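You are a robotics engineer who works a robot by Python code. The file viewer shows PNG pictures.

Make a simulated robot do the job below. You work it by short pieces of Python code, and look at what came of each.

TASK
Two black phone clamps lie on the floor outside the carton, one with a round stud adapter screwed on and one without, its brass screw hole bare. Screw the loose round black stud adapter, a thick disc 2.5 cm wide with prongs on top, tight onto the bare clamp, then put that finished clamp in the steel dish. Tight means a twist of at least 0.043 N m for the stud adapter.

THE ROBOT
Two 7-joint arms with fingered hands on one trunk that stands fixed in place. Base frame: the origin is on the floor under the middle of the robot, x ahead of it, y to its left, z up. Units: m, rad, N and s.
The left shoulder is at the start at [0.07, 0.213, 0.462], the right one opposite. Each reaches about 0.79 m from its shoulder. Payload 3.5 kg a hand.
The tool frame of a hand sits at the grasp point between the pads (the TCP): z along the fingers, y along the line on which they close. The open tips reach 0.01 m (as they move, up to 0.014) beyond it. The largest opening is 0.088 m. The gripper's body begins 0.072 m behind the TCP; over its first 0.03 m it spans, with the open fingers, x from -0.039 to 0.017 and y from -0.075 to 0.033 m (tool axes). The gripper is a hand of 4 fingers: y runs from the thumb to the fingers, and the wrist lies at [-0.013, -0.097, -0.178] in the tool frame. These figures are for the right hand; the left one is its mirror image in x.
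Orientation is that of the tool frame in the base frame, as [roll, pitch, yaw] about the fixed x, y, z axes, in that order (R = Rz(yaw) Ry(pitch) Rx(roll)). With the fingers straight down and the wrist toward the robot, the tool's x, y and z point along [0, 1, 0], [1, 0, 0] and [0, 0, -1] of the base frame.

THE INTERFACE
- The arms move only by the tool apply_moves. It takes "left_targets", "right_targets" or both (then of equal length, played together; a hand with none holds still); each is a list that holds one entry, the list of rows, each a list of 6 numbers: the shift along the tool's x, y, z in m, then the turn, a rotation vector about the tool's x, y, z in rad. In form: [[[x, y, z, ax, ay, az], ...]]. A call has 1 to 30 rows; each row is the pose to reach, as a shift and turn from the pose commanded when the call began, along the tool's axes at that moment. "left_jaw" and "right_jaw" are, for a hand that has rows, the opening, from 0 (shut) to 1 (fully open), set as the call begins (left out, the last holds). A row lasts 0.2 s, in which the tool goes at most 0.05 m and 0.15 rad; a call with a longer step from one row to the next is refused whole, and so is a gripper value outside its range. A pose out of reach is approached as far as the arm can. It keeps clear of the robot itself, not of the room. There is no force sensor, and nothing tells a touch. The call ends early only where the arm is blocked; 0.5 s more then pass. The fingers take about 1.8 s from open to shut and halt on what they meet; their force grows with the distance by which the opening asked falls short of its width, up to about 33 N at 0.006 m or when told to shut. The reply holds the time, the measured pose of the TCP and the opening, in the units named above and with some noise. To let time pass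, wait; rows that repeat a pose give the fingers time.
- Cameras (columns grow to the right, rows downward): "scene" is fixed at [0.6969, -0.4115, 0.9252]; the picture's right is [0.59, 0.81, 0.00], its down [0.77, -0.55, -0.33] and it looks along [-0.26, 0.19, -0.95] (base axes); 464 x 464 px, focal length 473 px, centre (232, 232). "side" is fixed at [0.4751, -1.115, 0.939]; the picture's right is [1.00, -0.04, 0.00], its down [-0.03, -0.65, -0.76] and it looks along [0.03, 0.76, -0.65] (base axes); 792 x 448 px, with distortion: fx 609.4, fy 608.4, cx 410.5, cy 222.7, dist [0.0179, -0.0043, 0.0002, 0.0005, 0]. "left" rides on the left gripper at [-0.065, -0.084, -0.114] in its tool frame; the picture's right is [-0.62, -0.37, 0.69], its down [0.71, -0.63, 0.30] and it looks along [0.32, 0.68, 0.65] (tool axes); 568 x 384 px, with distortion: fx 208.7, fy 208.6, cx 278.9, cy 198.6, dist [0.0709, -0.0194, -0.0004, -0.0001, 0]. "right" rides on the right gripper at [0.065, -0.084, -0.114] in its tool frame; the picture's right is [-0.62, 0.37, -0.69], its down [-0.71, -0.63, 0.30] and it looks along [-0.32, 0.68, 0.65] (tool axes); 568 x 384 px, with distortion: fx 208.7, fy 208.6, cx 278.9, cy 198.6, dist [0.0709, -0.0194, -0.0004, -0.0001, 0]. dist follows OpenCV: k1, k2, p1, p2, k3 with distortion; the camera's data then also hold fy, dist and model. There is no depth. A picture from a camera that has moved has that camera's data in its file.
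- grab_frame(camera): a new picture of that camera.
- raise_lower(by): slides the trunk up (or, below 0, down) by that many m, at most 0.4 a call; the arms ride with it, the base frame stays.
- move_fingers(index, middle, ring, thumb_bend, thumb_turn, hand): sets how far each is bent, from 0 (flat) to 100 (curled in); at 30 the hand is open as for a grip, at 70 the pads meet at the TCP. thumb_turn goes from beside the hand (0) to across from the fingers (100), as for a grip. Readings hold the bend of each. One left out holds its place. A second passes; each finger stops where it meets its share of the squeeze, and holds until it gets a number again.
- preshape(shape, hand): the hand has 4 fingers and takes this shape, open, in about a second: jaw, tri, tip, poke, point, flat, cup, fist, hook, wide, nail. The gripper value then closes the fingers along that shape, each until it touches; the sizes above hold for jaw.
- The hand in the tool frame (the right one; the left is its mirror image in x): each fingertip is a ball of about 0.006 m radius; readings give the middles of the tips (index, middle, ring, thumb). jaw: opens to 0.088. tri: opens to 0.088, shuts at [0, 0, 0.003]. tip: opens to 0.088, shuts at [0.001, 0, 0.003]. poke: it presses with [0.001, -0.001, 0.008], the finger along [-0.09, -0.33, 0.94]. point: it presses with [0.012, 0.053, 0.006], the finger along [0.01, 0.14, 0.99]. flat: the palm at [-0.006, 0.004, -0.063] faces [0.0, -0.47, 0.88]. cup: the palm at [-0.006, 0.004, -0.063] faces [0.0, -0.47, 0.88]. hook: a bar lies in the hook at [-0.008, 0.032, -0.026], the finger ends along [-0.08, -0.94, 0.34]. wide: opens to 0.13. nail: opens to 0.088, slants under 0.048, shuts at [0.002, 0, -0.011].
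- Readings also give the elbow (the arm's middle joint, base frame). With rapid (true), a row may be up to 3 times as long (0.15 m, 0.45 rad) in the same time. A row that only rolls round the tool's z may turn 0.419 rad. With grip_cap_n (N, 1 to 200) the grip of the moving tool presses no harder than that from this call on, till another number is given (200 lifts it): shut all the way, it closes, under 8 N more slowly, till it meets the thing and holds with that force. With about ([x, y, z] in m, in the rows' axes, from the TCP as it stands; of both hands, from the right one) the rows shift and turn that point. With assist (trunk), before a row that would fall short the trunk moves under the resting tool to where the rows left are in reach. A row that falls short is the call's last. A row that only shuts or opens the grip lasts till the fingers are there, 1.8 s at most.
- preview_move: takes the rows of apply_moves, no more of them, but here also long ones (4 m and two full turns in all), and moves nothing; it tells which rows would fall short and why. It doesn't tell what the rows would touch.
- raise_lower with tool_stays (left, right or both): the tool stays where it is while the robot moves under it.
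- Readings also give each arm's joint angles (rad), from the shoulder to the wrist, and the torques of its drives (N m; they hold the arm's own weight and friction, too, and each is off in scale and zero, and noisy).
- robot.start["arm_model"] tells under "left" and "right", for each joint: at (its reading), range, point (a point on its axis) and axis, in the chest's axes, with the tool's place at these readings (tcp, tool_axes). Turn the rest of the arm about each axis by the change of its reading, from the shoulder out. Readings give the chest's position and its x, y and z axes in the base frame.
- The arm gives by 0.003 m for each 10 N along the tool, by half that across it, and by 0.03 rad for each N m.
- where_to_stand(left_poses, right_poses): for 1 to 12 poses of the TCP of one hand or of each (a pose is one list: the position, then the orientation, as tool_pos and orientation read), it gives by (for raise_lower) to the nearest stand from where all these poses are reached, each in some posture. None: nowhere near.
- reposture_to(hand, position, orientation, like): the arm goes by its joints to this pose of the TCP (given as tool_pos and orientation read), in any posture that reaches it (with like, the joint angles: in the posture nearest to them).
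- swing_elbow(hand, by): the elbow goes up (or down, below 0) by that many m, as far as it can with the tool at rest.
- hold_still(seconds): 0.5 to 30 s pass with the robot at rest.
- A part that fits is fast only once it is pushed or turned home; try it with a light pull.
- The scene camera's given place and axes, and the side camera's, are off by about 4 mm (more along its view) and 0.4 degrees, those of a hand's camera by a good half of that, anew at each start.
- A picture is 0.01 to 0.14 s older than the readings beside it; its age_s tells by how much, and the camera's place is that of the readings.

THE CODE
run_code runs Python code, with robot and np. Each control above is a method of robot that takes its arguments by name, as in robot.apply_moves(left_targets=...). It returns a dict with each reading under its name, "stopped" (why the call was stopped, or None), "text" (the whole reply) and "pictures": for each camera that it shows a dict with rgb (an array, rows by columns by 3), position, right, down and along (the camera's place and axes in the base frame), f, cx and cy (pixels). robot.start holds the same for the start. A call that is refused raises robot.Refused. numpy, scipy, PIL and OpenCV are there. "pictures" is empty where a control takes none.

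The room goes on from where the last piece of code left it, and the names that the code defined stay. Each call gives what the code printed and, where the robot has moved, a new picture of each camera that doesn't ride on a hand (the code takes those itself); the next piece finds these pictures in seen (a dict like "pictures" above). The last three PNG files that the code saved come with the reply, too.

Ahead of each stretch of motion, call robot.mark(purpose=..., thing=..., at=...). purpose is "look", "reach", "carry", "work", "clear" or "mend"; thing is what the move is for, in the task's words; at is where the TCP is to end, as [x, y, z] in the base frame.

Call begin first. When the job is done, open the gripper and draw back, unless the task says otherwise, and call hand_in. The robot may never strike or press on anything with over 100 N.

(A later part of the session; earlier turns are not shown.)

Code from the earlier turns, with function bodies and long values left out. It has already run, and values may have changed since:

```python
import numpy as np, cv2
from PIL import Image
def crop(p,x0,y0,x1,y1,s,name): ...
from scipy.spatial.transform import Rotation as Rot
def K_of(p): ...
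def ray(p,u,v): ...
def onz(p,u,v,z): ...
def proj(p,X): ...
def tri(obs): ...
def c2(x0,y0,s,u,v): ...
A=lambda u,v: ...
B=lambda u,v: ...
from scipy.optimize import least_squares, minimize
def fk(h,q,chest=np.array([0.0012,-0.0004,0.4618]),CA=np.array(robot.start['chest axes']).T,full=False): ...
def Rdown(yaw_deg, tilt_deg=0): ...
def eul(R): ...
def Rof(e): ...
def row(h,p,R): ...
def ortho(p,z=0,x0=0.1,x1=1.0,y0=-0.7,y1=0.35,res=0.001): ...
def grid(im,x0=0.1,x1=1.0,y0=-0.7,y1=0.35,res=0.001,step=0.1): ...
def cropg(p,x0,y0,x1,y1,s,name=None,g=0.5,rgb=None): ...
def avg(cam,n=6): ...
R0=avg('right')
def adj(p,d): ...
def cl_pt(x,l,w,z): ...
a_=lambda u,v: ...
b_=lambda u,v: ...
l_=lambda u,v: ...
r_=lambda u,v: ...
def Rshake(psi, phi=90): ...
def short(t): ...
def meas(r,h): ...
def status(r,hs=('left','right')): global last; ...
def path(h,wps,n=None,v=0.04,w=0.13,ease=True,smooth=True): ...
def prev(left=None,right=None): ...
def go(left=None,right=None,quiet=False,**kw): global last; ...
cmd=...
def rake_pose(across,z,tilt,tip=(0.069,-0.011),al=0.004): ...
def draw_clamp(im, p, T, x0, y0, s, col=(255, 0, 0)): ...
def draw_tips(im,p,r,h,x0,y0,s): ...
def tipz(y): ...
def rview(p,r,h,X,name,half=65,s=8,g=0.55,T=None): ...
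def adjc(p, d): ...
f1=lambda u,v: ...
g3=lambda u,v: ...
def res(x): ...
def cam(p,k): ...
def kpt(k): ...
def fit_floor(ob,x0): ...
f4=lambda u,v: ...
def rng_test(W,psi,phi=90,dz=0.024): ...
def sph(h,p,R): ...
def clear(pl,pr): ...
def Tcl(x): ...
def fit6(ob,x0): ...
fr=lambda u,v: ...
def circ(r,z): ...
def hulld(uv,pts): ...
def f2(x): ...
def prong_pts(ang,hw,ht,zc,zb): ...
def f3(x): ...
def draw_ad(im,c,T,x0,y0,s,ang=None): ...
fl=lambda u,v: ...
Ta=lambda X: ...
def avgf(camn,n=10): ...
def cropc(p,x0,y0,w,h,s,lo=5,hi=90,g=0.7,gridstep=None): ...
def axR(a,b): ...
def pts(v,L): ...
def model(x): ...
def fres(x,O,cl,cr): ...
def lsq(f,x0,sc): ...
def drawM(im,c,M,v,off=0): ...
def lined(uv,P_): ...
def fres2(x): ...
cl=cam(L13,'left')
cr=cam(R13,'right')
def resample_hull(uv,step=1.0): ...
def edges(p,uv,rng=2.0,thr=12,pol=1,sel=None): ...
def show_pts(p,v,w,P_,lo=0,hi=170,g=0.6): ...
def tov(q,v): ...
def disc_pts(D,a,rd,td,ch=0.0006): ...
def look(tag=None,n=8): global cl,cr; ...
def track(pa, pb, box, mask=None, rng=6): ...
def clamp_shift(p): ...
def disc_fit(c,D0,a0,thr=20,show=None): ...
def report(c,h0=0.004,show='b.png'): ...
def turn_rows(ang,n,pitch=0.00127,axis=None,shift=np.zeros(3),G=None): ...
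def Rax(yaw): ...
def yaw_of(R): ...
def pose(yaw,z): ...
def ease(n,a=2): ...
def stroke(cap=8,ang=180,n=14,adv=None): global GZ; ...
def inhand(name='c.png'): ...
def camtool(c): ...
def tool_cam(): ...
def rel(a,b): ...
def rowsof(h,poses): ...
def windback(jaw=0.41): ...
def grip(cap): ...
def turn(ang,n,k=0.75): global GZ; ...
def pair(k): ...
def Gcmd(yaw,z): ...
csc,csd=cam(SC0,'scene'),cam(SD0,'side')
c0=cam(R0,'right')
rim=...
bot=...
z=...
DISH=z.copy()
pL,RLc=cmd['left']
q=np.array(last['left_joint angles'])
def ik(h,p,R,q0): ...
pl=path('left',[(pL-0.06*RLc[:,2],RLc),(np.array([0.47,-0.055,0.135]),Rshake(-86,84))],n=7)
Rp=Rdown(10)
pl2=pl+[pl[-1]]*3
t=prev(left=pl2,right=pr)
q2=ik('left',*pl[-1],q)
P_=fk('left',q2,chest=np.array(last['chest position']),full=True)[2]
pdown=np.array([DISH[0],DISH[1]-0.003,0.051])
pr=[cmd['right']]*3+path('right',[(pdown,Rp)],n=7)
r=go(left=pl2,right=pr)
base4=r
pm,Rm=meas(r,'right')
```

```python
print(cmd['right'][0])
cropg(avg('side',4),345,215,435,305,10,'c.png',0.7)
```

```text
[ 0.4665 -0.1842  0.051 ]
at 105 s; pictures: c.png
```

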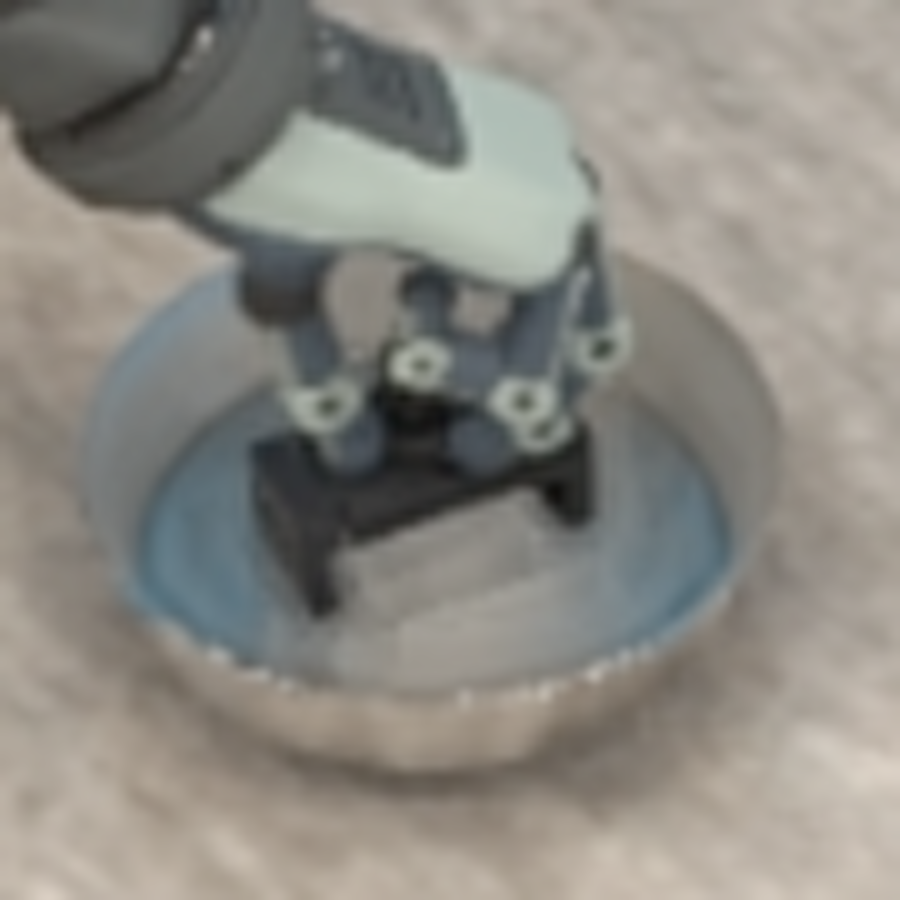

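```python
robot.mark(purpose="carry",thing="finished clamp into the steel dish",at=[0.4665,-0.1842,0.039])
p0,R0=cmd['right']
r=go(right=path('right',[((0.4665,-0.1842,0.044),R0)],n=3))
print(base4)
cropg(avg('side',4),345,215,435,305,10,'c.png',0.7)
```

```text
t 105.8 stopped None
  right pos [ 0.4678 -0.184   0.0511] err mm [1.3 0.2 7.1] rot err [-0.0012 -0.0049 -0.0003] open 0.0162 bend [64.0, 70.0, 100.0, 60.0, 100.0]
    q [1.957, 0.169, 0.099, 1.997, -0.061, 0.66, -0.367] tau [12.44, -0.33, 0.35, -0.5, -0.1, -0.25, -0.07] 
    tips [[0.008, 0.0129, 0.0027], [-0.0078, 0.0066, 0.0016], [-0.0208, -0.0026, -0.0552], [-0.0008, -0.0187, 0.0026]]
{'stopped': None, 'text': "clock: 104.7\nleft_tool_pos: [0.4701, -0.0519, 0.1356]\nleft_orientation: [-3.123, 1.469, 1.665]\nleft_opening: 0.0857\nleft_shape: tri\nleft_bend: [31.0, 30.0, 95.0, 30.0, 97.0]\nleft_fingertips: [[-0.007, 0.0482, 0.0027], [0.0068, 0.0506, 0.0028], [0.0209, -0.0051, -0.0459], [-0.0004, -0.0497, 0.001]]\nleft_joint angles: [1.262, 0.375, 0.641, 1.646, -1.087, 0.377, -0.412]\nleft_joint torques: [12.54, 1.31, 4.01, 0.8, -1.22, -0.01, 0.0]\nleft_elbow: [0.3313, 0.3054, 0.3285]\nright_tool_pos: [0.4661, -0.1827, 0.0527]\nright_orientation: [-3.141, 0.004, 1.748]\nright_opening: 0.0155\nright_shape: tri\nright_bend: [62.0, 70.0, 100.0, 61.0, 100.0]\nright_fingertips: [[0.0082, 0.0139, 0.0032], [-0.008, 0.0081, 0.0017], [-0.0208, -0.0026, -0.0552], [-0.0007, -0.0175, 0.003]]\nright_joint angles: [1.967, 0.171, 0.098, 2.007, -0.059, 0.658, -0.368]\nright_joint torques: [19.26, 0.0, 1.13, -1.16, -0.39, 0.37, 0.12]\nright_elbow: [0.3495, -0.26, 0.5254]\nleft joints allow a turn about the tool's z of: [1.047, -5.061]\nright joints allow a turn about the tool's z of: [3.665, -3.665]\ntrunk travel left (down, up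): [0.0, 0.84]\nchest position: [0.0028, -0.0007, 0.4371]\nchest axes: [[1.0, 0.0, -0.0033], [0.0, 1.0, 0.0001], [0.0033, -0.0001, 1.0]]", 'clock': 104.7, 'left_tool_pos': [0.4701, -0.0519, 0.1356], 'left_orientation': [-3.123, 1.469, 1.665], 'left_opening': 0.0857, 'left_shape': 'tri', 'left_bend': [31.0, 30.0, 95.0, 30.0, 97.0], 'left_fingertips': [[-0.007, 0.0482, 0.0027], [0.0068, 0.0506, 0.0028], [0.0209, -0.0051, -0.0459], [-0.0004, -0.0497, 0.001]], 'left_joint angles': [1.262, 0.375, 0.641, 1.646, -1.087, 0.377, -0.412], 'left_joint torques': [12.54, 1.31, 4.01, 0.8, -1.22, -0.01, 0.0], 'left_elbow': [0.3313, 0.3054, 0.3285], 'right_tool_pos': [0.4661, -0.1827, 0.0527], 'right_orientation': [-3.141, 0.004, 1.748], 'right_opening': 0.0155, 'right_shape': 'tri', 'right_bend': [62.0, 70.0, 100.0, 61.0, 100.0], 'right_fingertips': [[0.0082, 0.0139, 0.0032], [-0.008, 0.0081, 0.0017], [-0.0208, -0.0026, -0.0552], [-0.0007, -0.0175, 0.003]], 'right_joint angles': [1.967, 0.171, 0.098, 2.007, -0.059, 0.658, -0.368], 'right_joint torques': [19.26, 0.0, 1.13, -1.16, -0.39, 0.37, 0.12], 'right_elbow': [0.3495, -0.26, 0.5254], "left joints allow a turn about the tool's z of": [1.047, -5.061], "right joints allow a turn about the tool's z of": [3.665, -3.665], 'trunk travel left (down, up)': [0.0, 0.84], 'chest position': [0.0028, -0.0007, 0.4371], 'chest axes': [[1.0, 0.0, -0.0033], [0.0, 1.0, 0.0001], [0.0033, -0.0001, 1.0]], 'pictures': {}}
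at 106 s; pictures: scene, side, c.png
```

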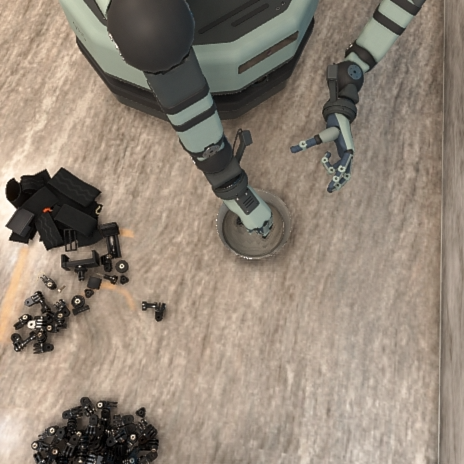

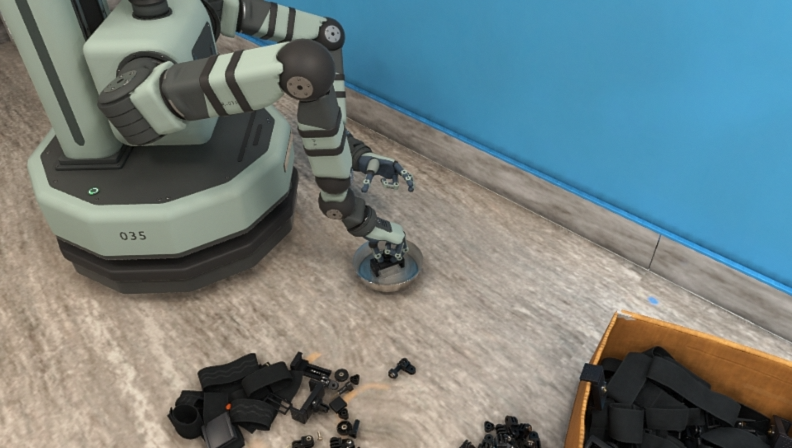

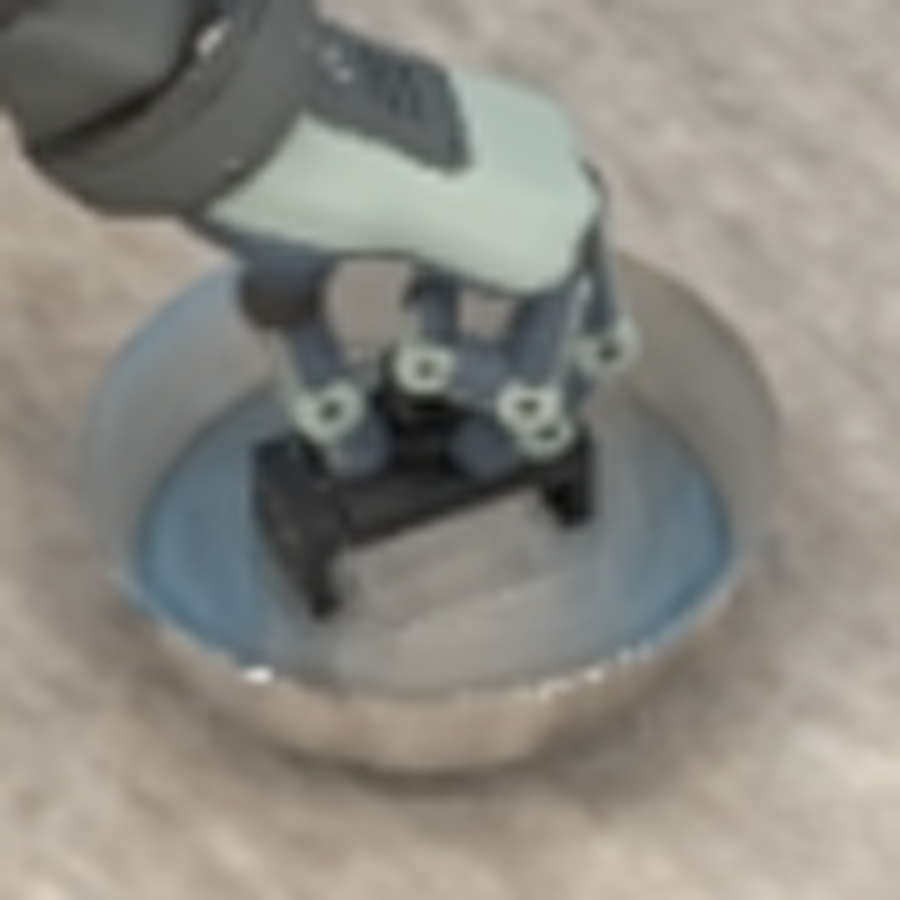

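```python
robot.mark(purpose="clear",thing="finished clamp in the steel dish",at=[0.49,-0.29,0.18])
p0,R0=cmd['right']
r=go(right=path('right',[((0.4665,-0.1842,0.0515),R0)],n=2))
r=go(right=path('right',[((0.4665,-0.1842,0.053),R0)],n=4),right_jaw=0.55)
cropg(avg('side',4),345,215,435,305,10,'c.png',0.7)
pp=path('right',[((0.4665,-0.186,0.105),R0),((0.49,-0.29,0.18),R0)])
print(len(pp),prev(right=pp))
print([clear(cmd['left'],q) for q in pp[::2]])
```

```text
t 106.6 stopped None
  right pos [ 0.4673 -0.1832  0.0522] err mm [0.8 1.  0.7] rot err [-0.0031  0.0001  0.0007] open 0.0132 bend [62.0, 70.0, 100.0, 61.0, 100.0]
    q [1.967, 0.169, 0.101, 2.005, -0.054, 0.658, -0.363] tau [18.68, -0.7, 1.16, -1.12, -0.31, 0.32, 0.11] 
    tips [[0.0081, 0.0128, 0.0036], [-0.0081, 0.0072, 0.0032], [-0.0208, -0.0026, -0.0552], [0.0, -0.0169, 0.0026]]
t 109.0 stopped None
  right pos [ 0.4658 -0.1834  0.0532] err mm [-0.7  0.8  0.2] rot err [-0.0031  0.0001  0.0007] open 0.0503 bend [47.0, 48.0, 95.0, 47.0, 99.0]
    q [1.972, 0.169, 0.099, 2.009, -0.054, 0.656, -0.363] tau [19.14, -0.61, 1.19, -1.08, -0.35, 0.27, 0.07] 
    tips [[0.0063, 0.0299, 0.0042], [-0.0069, 0.0298, 0.003], [-0.021, -0.0064, -0.0474], [-0.0002, -0.0319, 0.003]]
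7 every row is in reach
right fingertips at the last pose, as now bent (base frame): [[0.519, -0.278, 0.177], [0.521, -0.291, 0.178], [0.488, -0.311, 0.228], [0.459, -0.295, 0.178]]
[(0.083, (8, 0)), (0.115, (8, 0)), (0.18, (8, 0)), (0.222, (8, 0))]
at 109 s; pictures: scene, side, c.png
```

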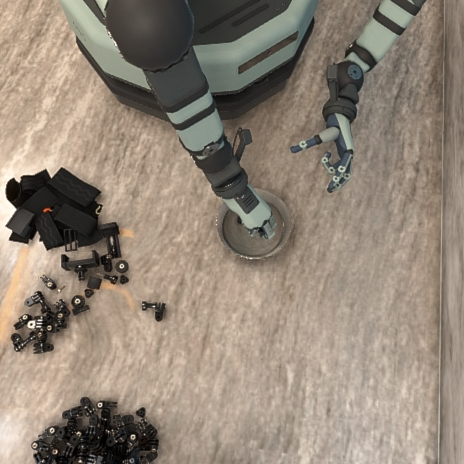

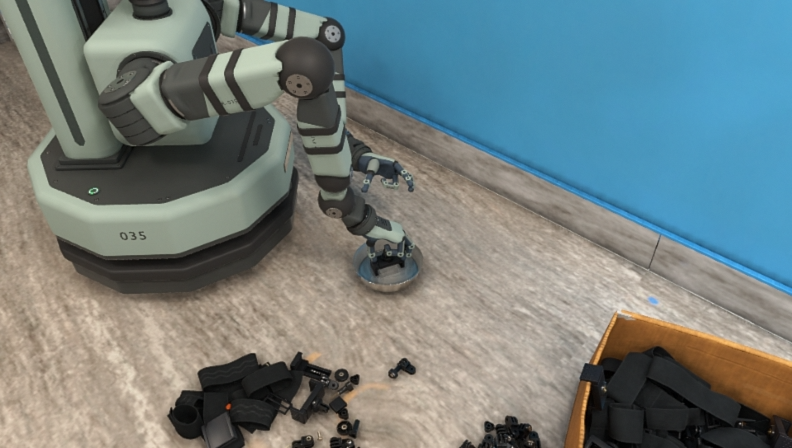

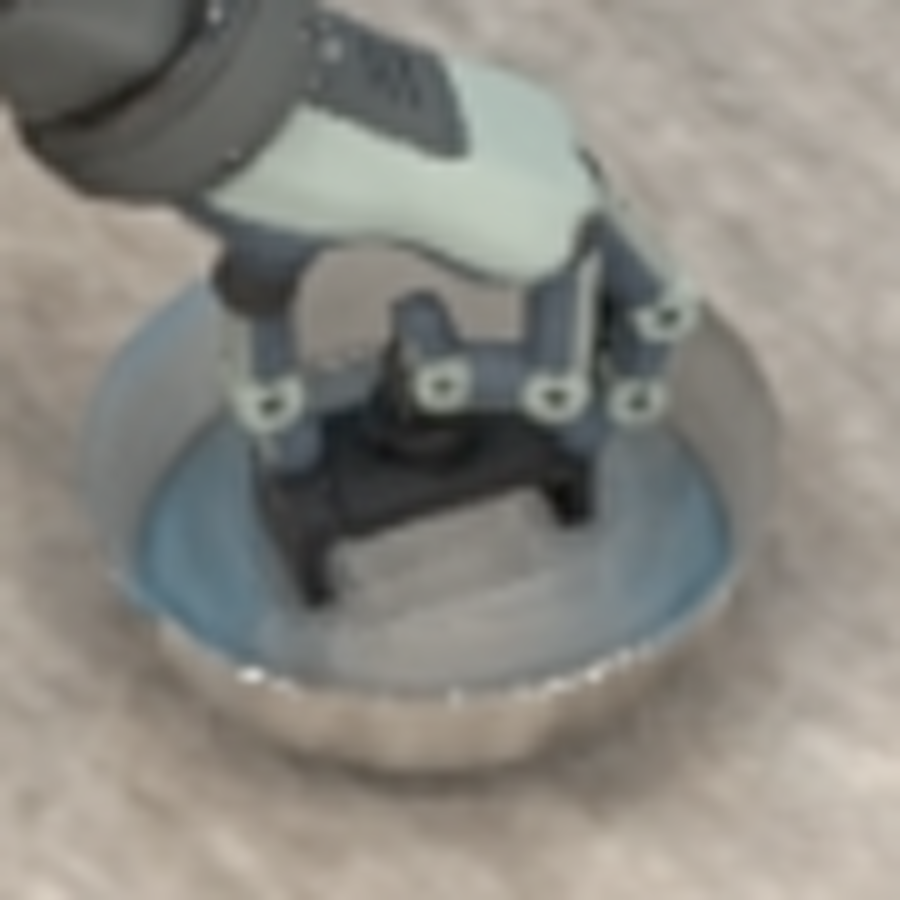

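```python
pp=path('right',[((0.4665,-0.186,0.11),R0),((0.45,-0.31,0.19),R0)])
print(prev(right=pp))
robot.mark(purpose="clear",thing="finished clamp in the steel dish",at=[0.45,-0.31,0.19])
r=go(right=pp,right_jaw=1.0)
cropg(avg('side',6),345,215,435,305,10,'c.png',0.7)
cropg(avg('scene',6),205,174,305,274,9,'d.png',0.7)
```

```text
every row is in reach
right fingertips at the last pose, as now bent (base frame): [[0.479, -0.297, 0.187], [0.481, -0.311, 0.188], [0.448, -0.331, 0.238], [0.419, -0.315, 0.188]]
t 111.0 stopped None
  right pos [ 0.4507 -0.3107  0.1902] err mm [ 0.7 -0.7  0.2] rot err [ 0.0013 -0.0014  0.0017] open 0.0813 bend [32.0, 30.0, 95.0, 35.0, 97.0]
    q [2.559, 0.485, -0.29, 2.19, -0.215, 0.251, -0.75] tau [13.48, -3.82, 1.76, -2.32, -0.65, 0.28, 0.12] 
    tips [[0.0073, 0.0466, 0.0038], [-0.0076, 0.0508, 0.0041], [-0.021, -0.0064, -0.0474], [0.0003, -0.0493, 0.0012]]
at 121 s; pictures: scene, side, c.png, d.png
```

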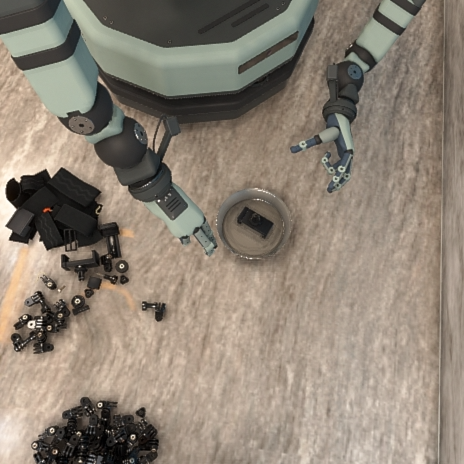

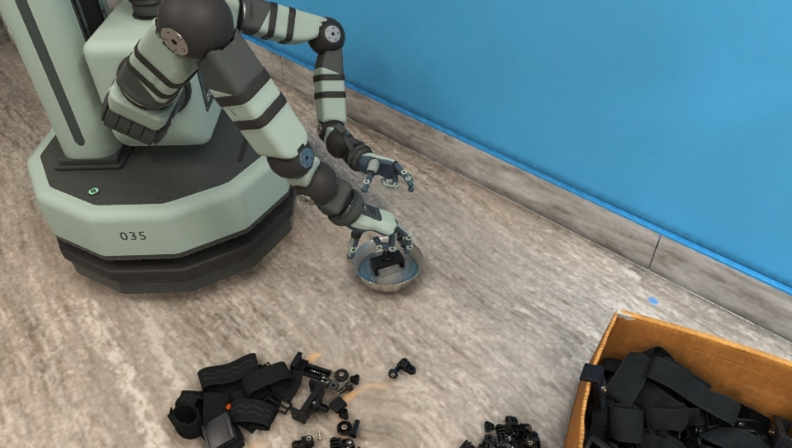

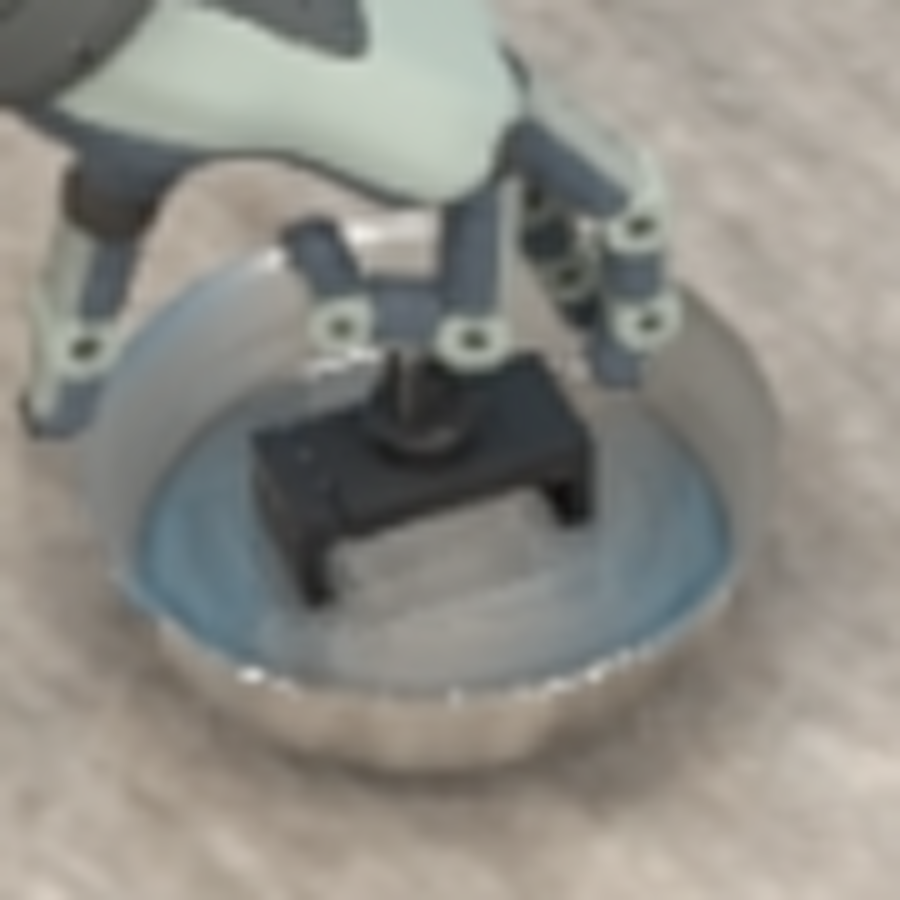

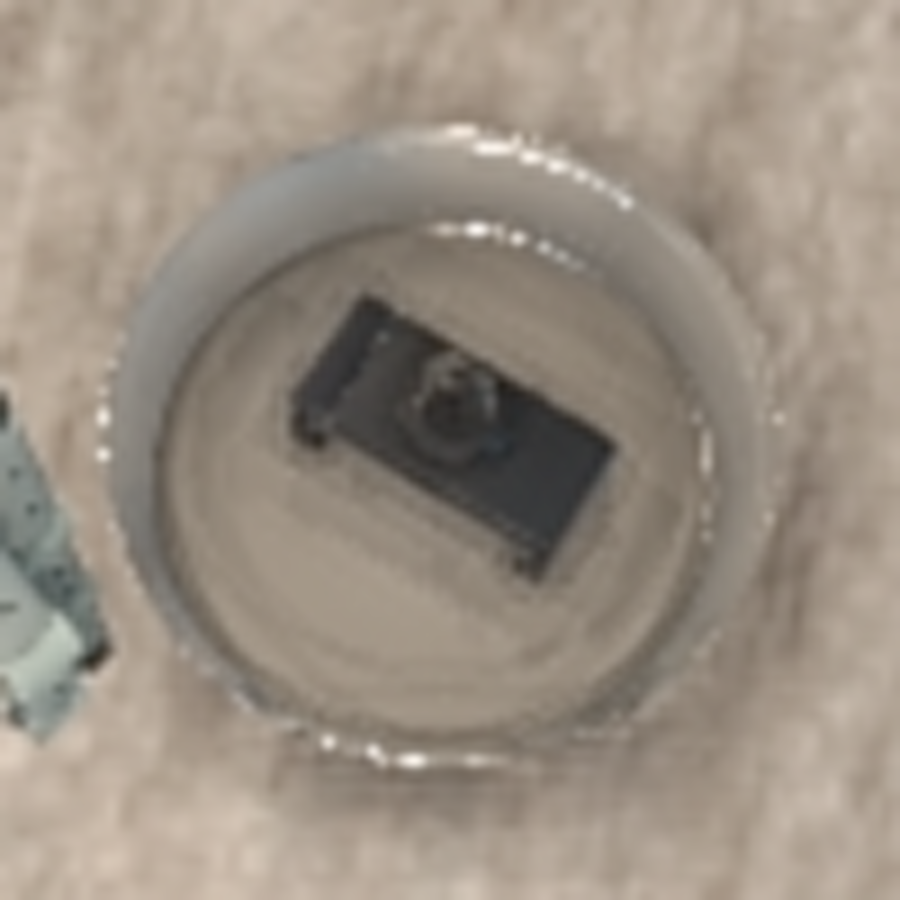

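```python
s0=robot.start['pictures']['scene']['rgb'];s1=seen['scene']['rgb']
a=np.hstack([s0,s1]);Image.fromarray(a).resize((1856,928),Image.BICUBIC).save('e.png')
s0=robot.start['pictures']['side']['rgb'];s1=seen['side']['rgb']
a=np.vstack([s0[200:],s1[200:]]);Image.fromarray(a).resize((1584,992),Image.BICUBIC).save('f.png')
```

```text
at 121 s; pictures: e.png, f.png
```

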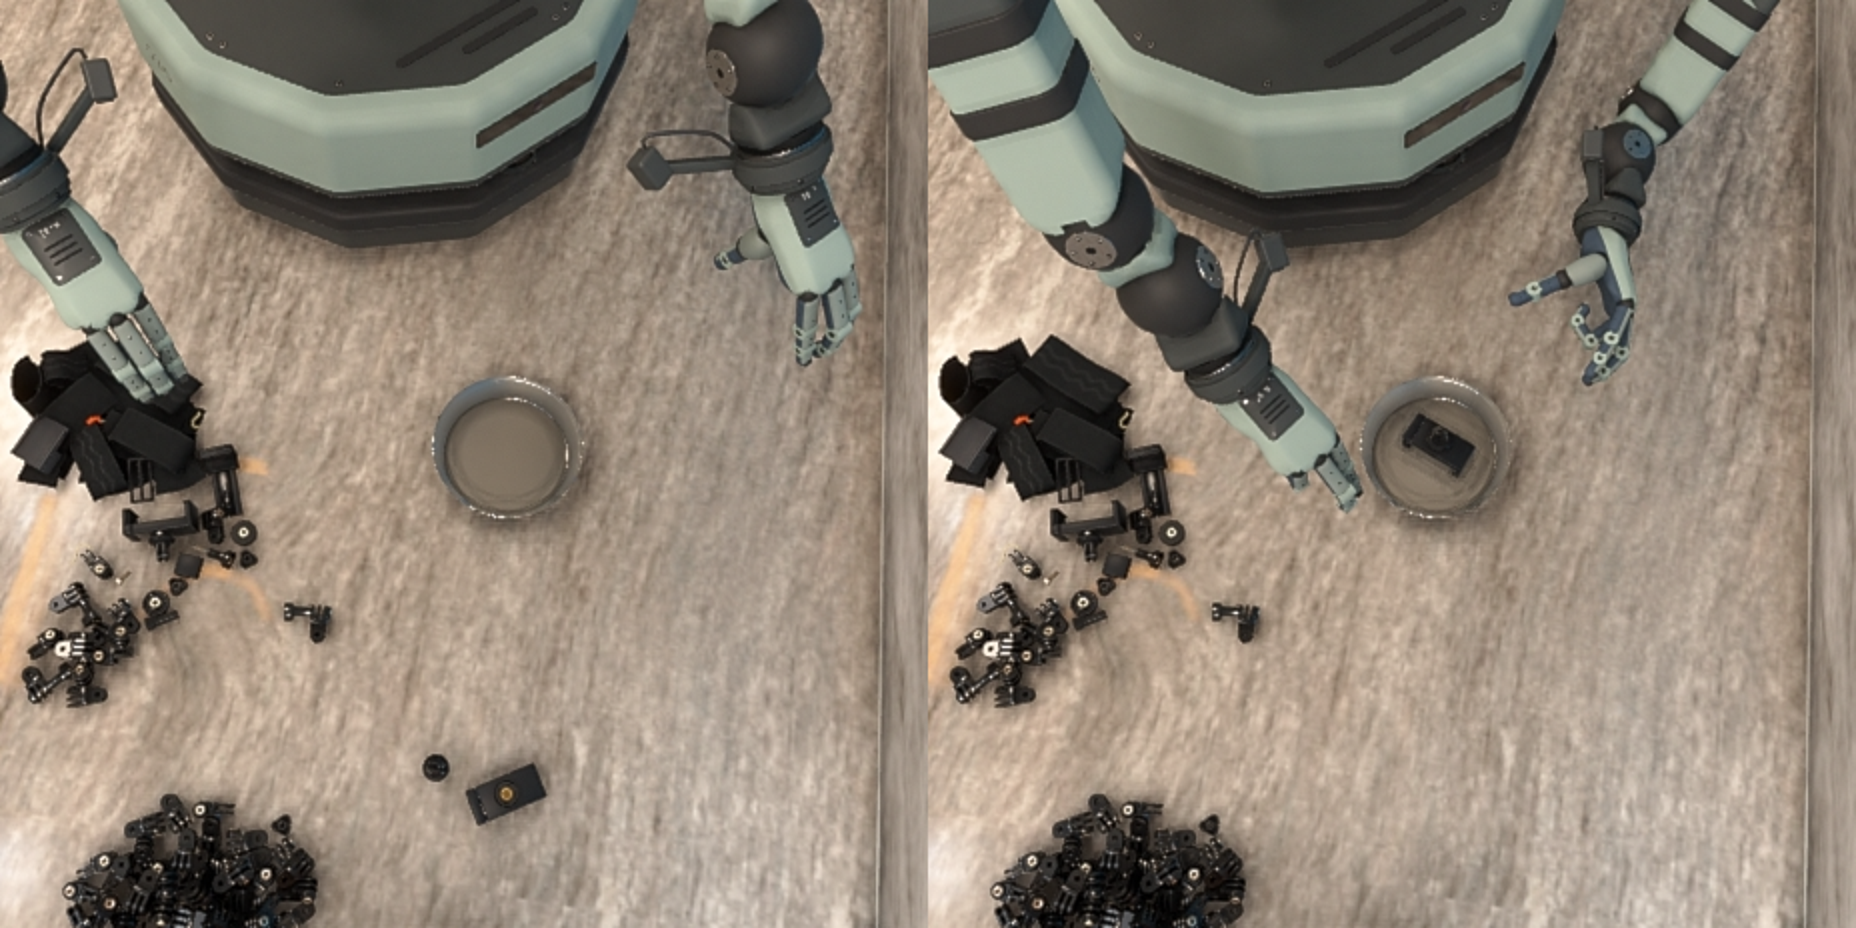

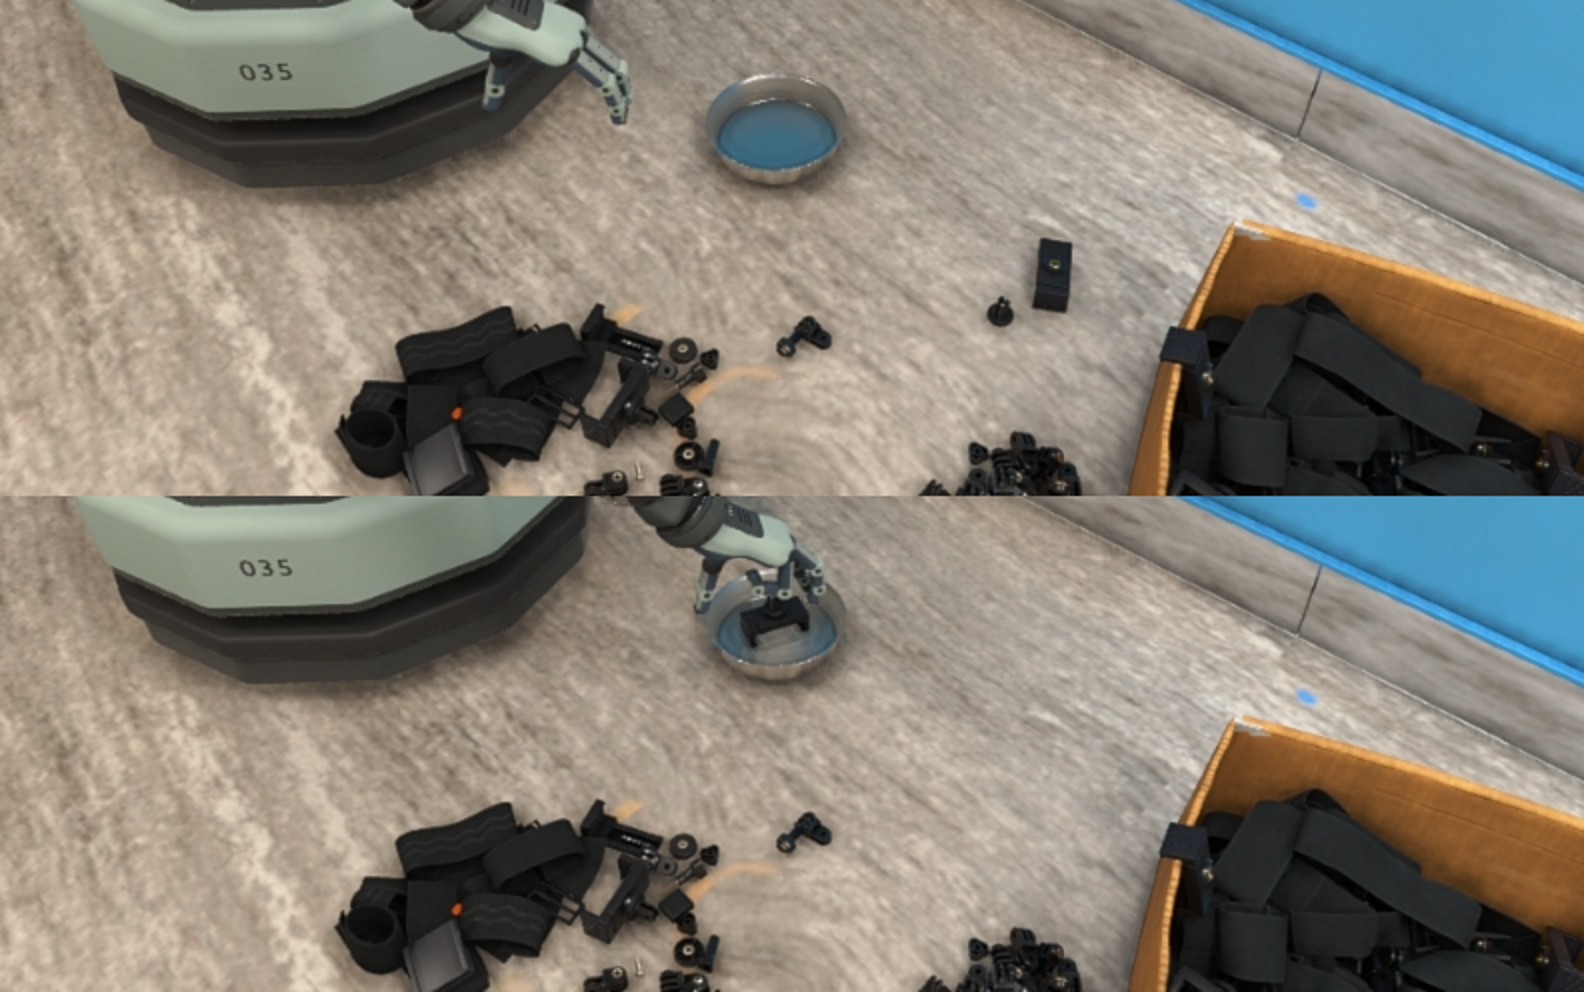

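Request:
hand_in()

```text
Handed in.
```

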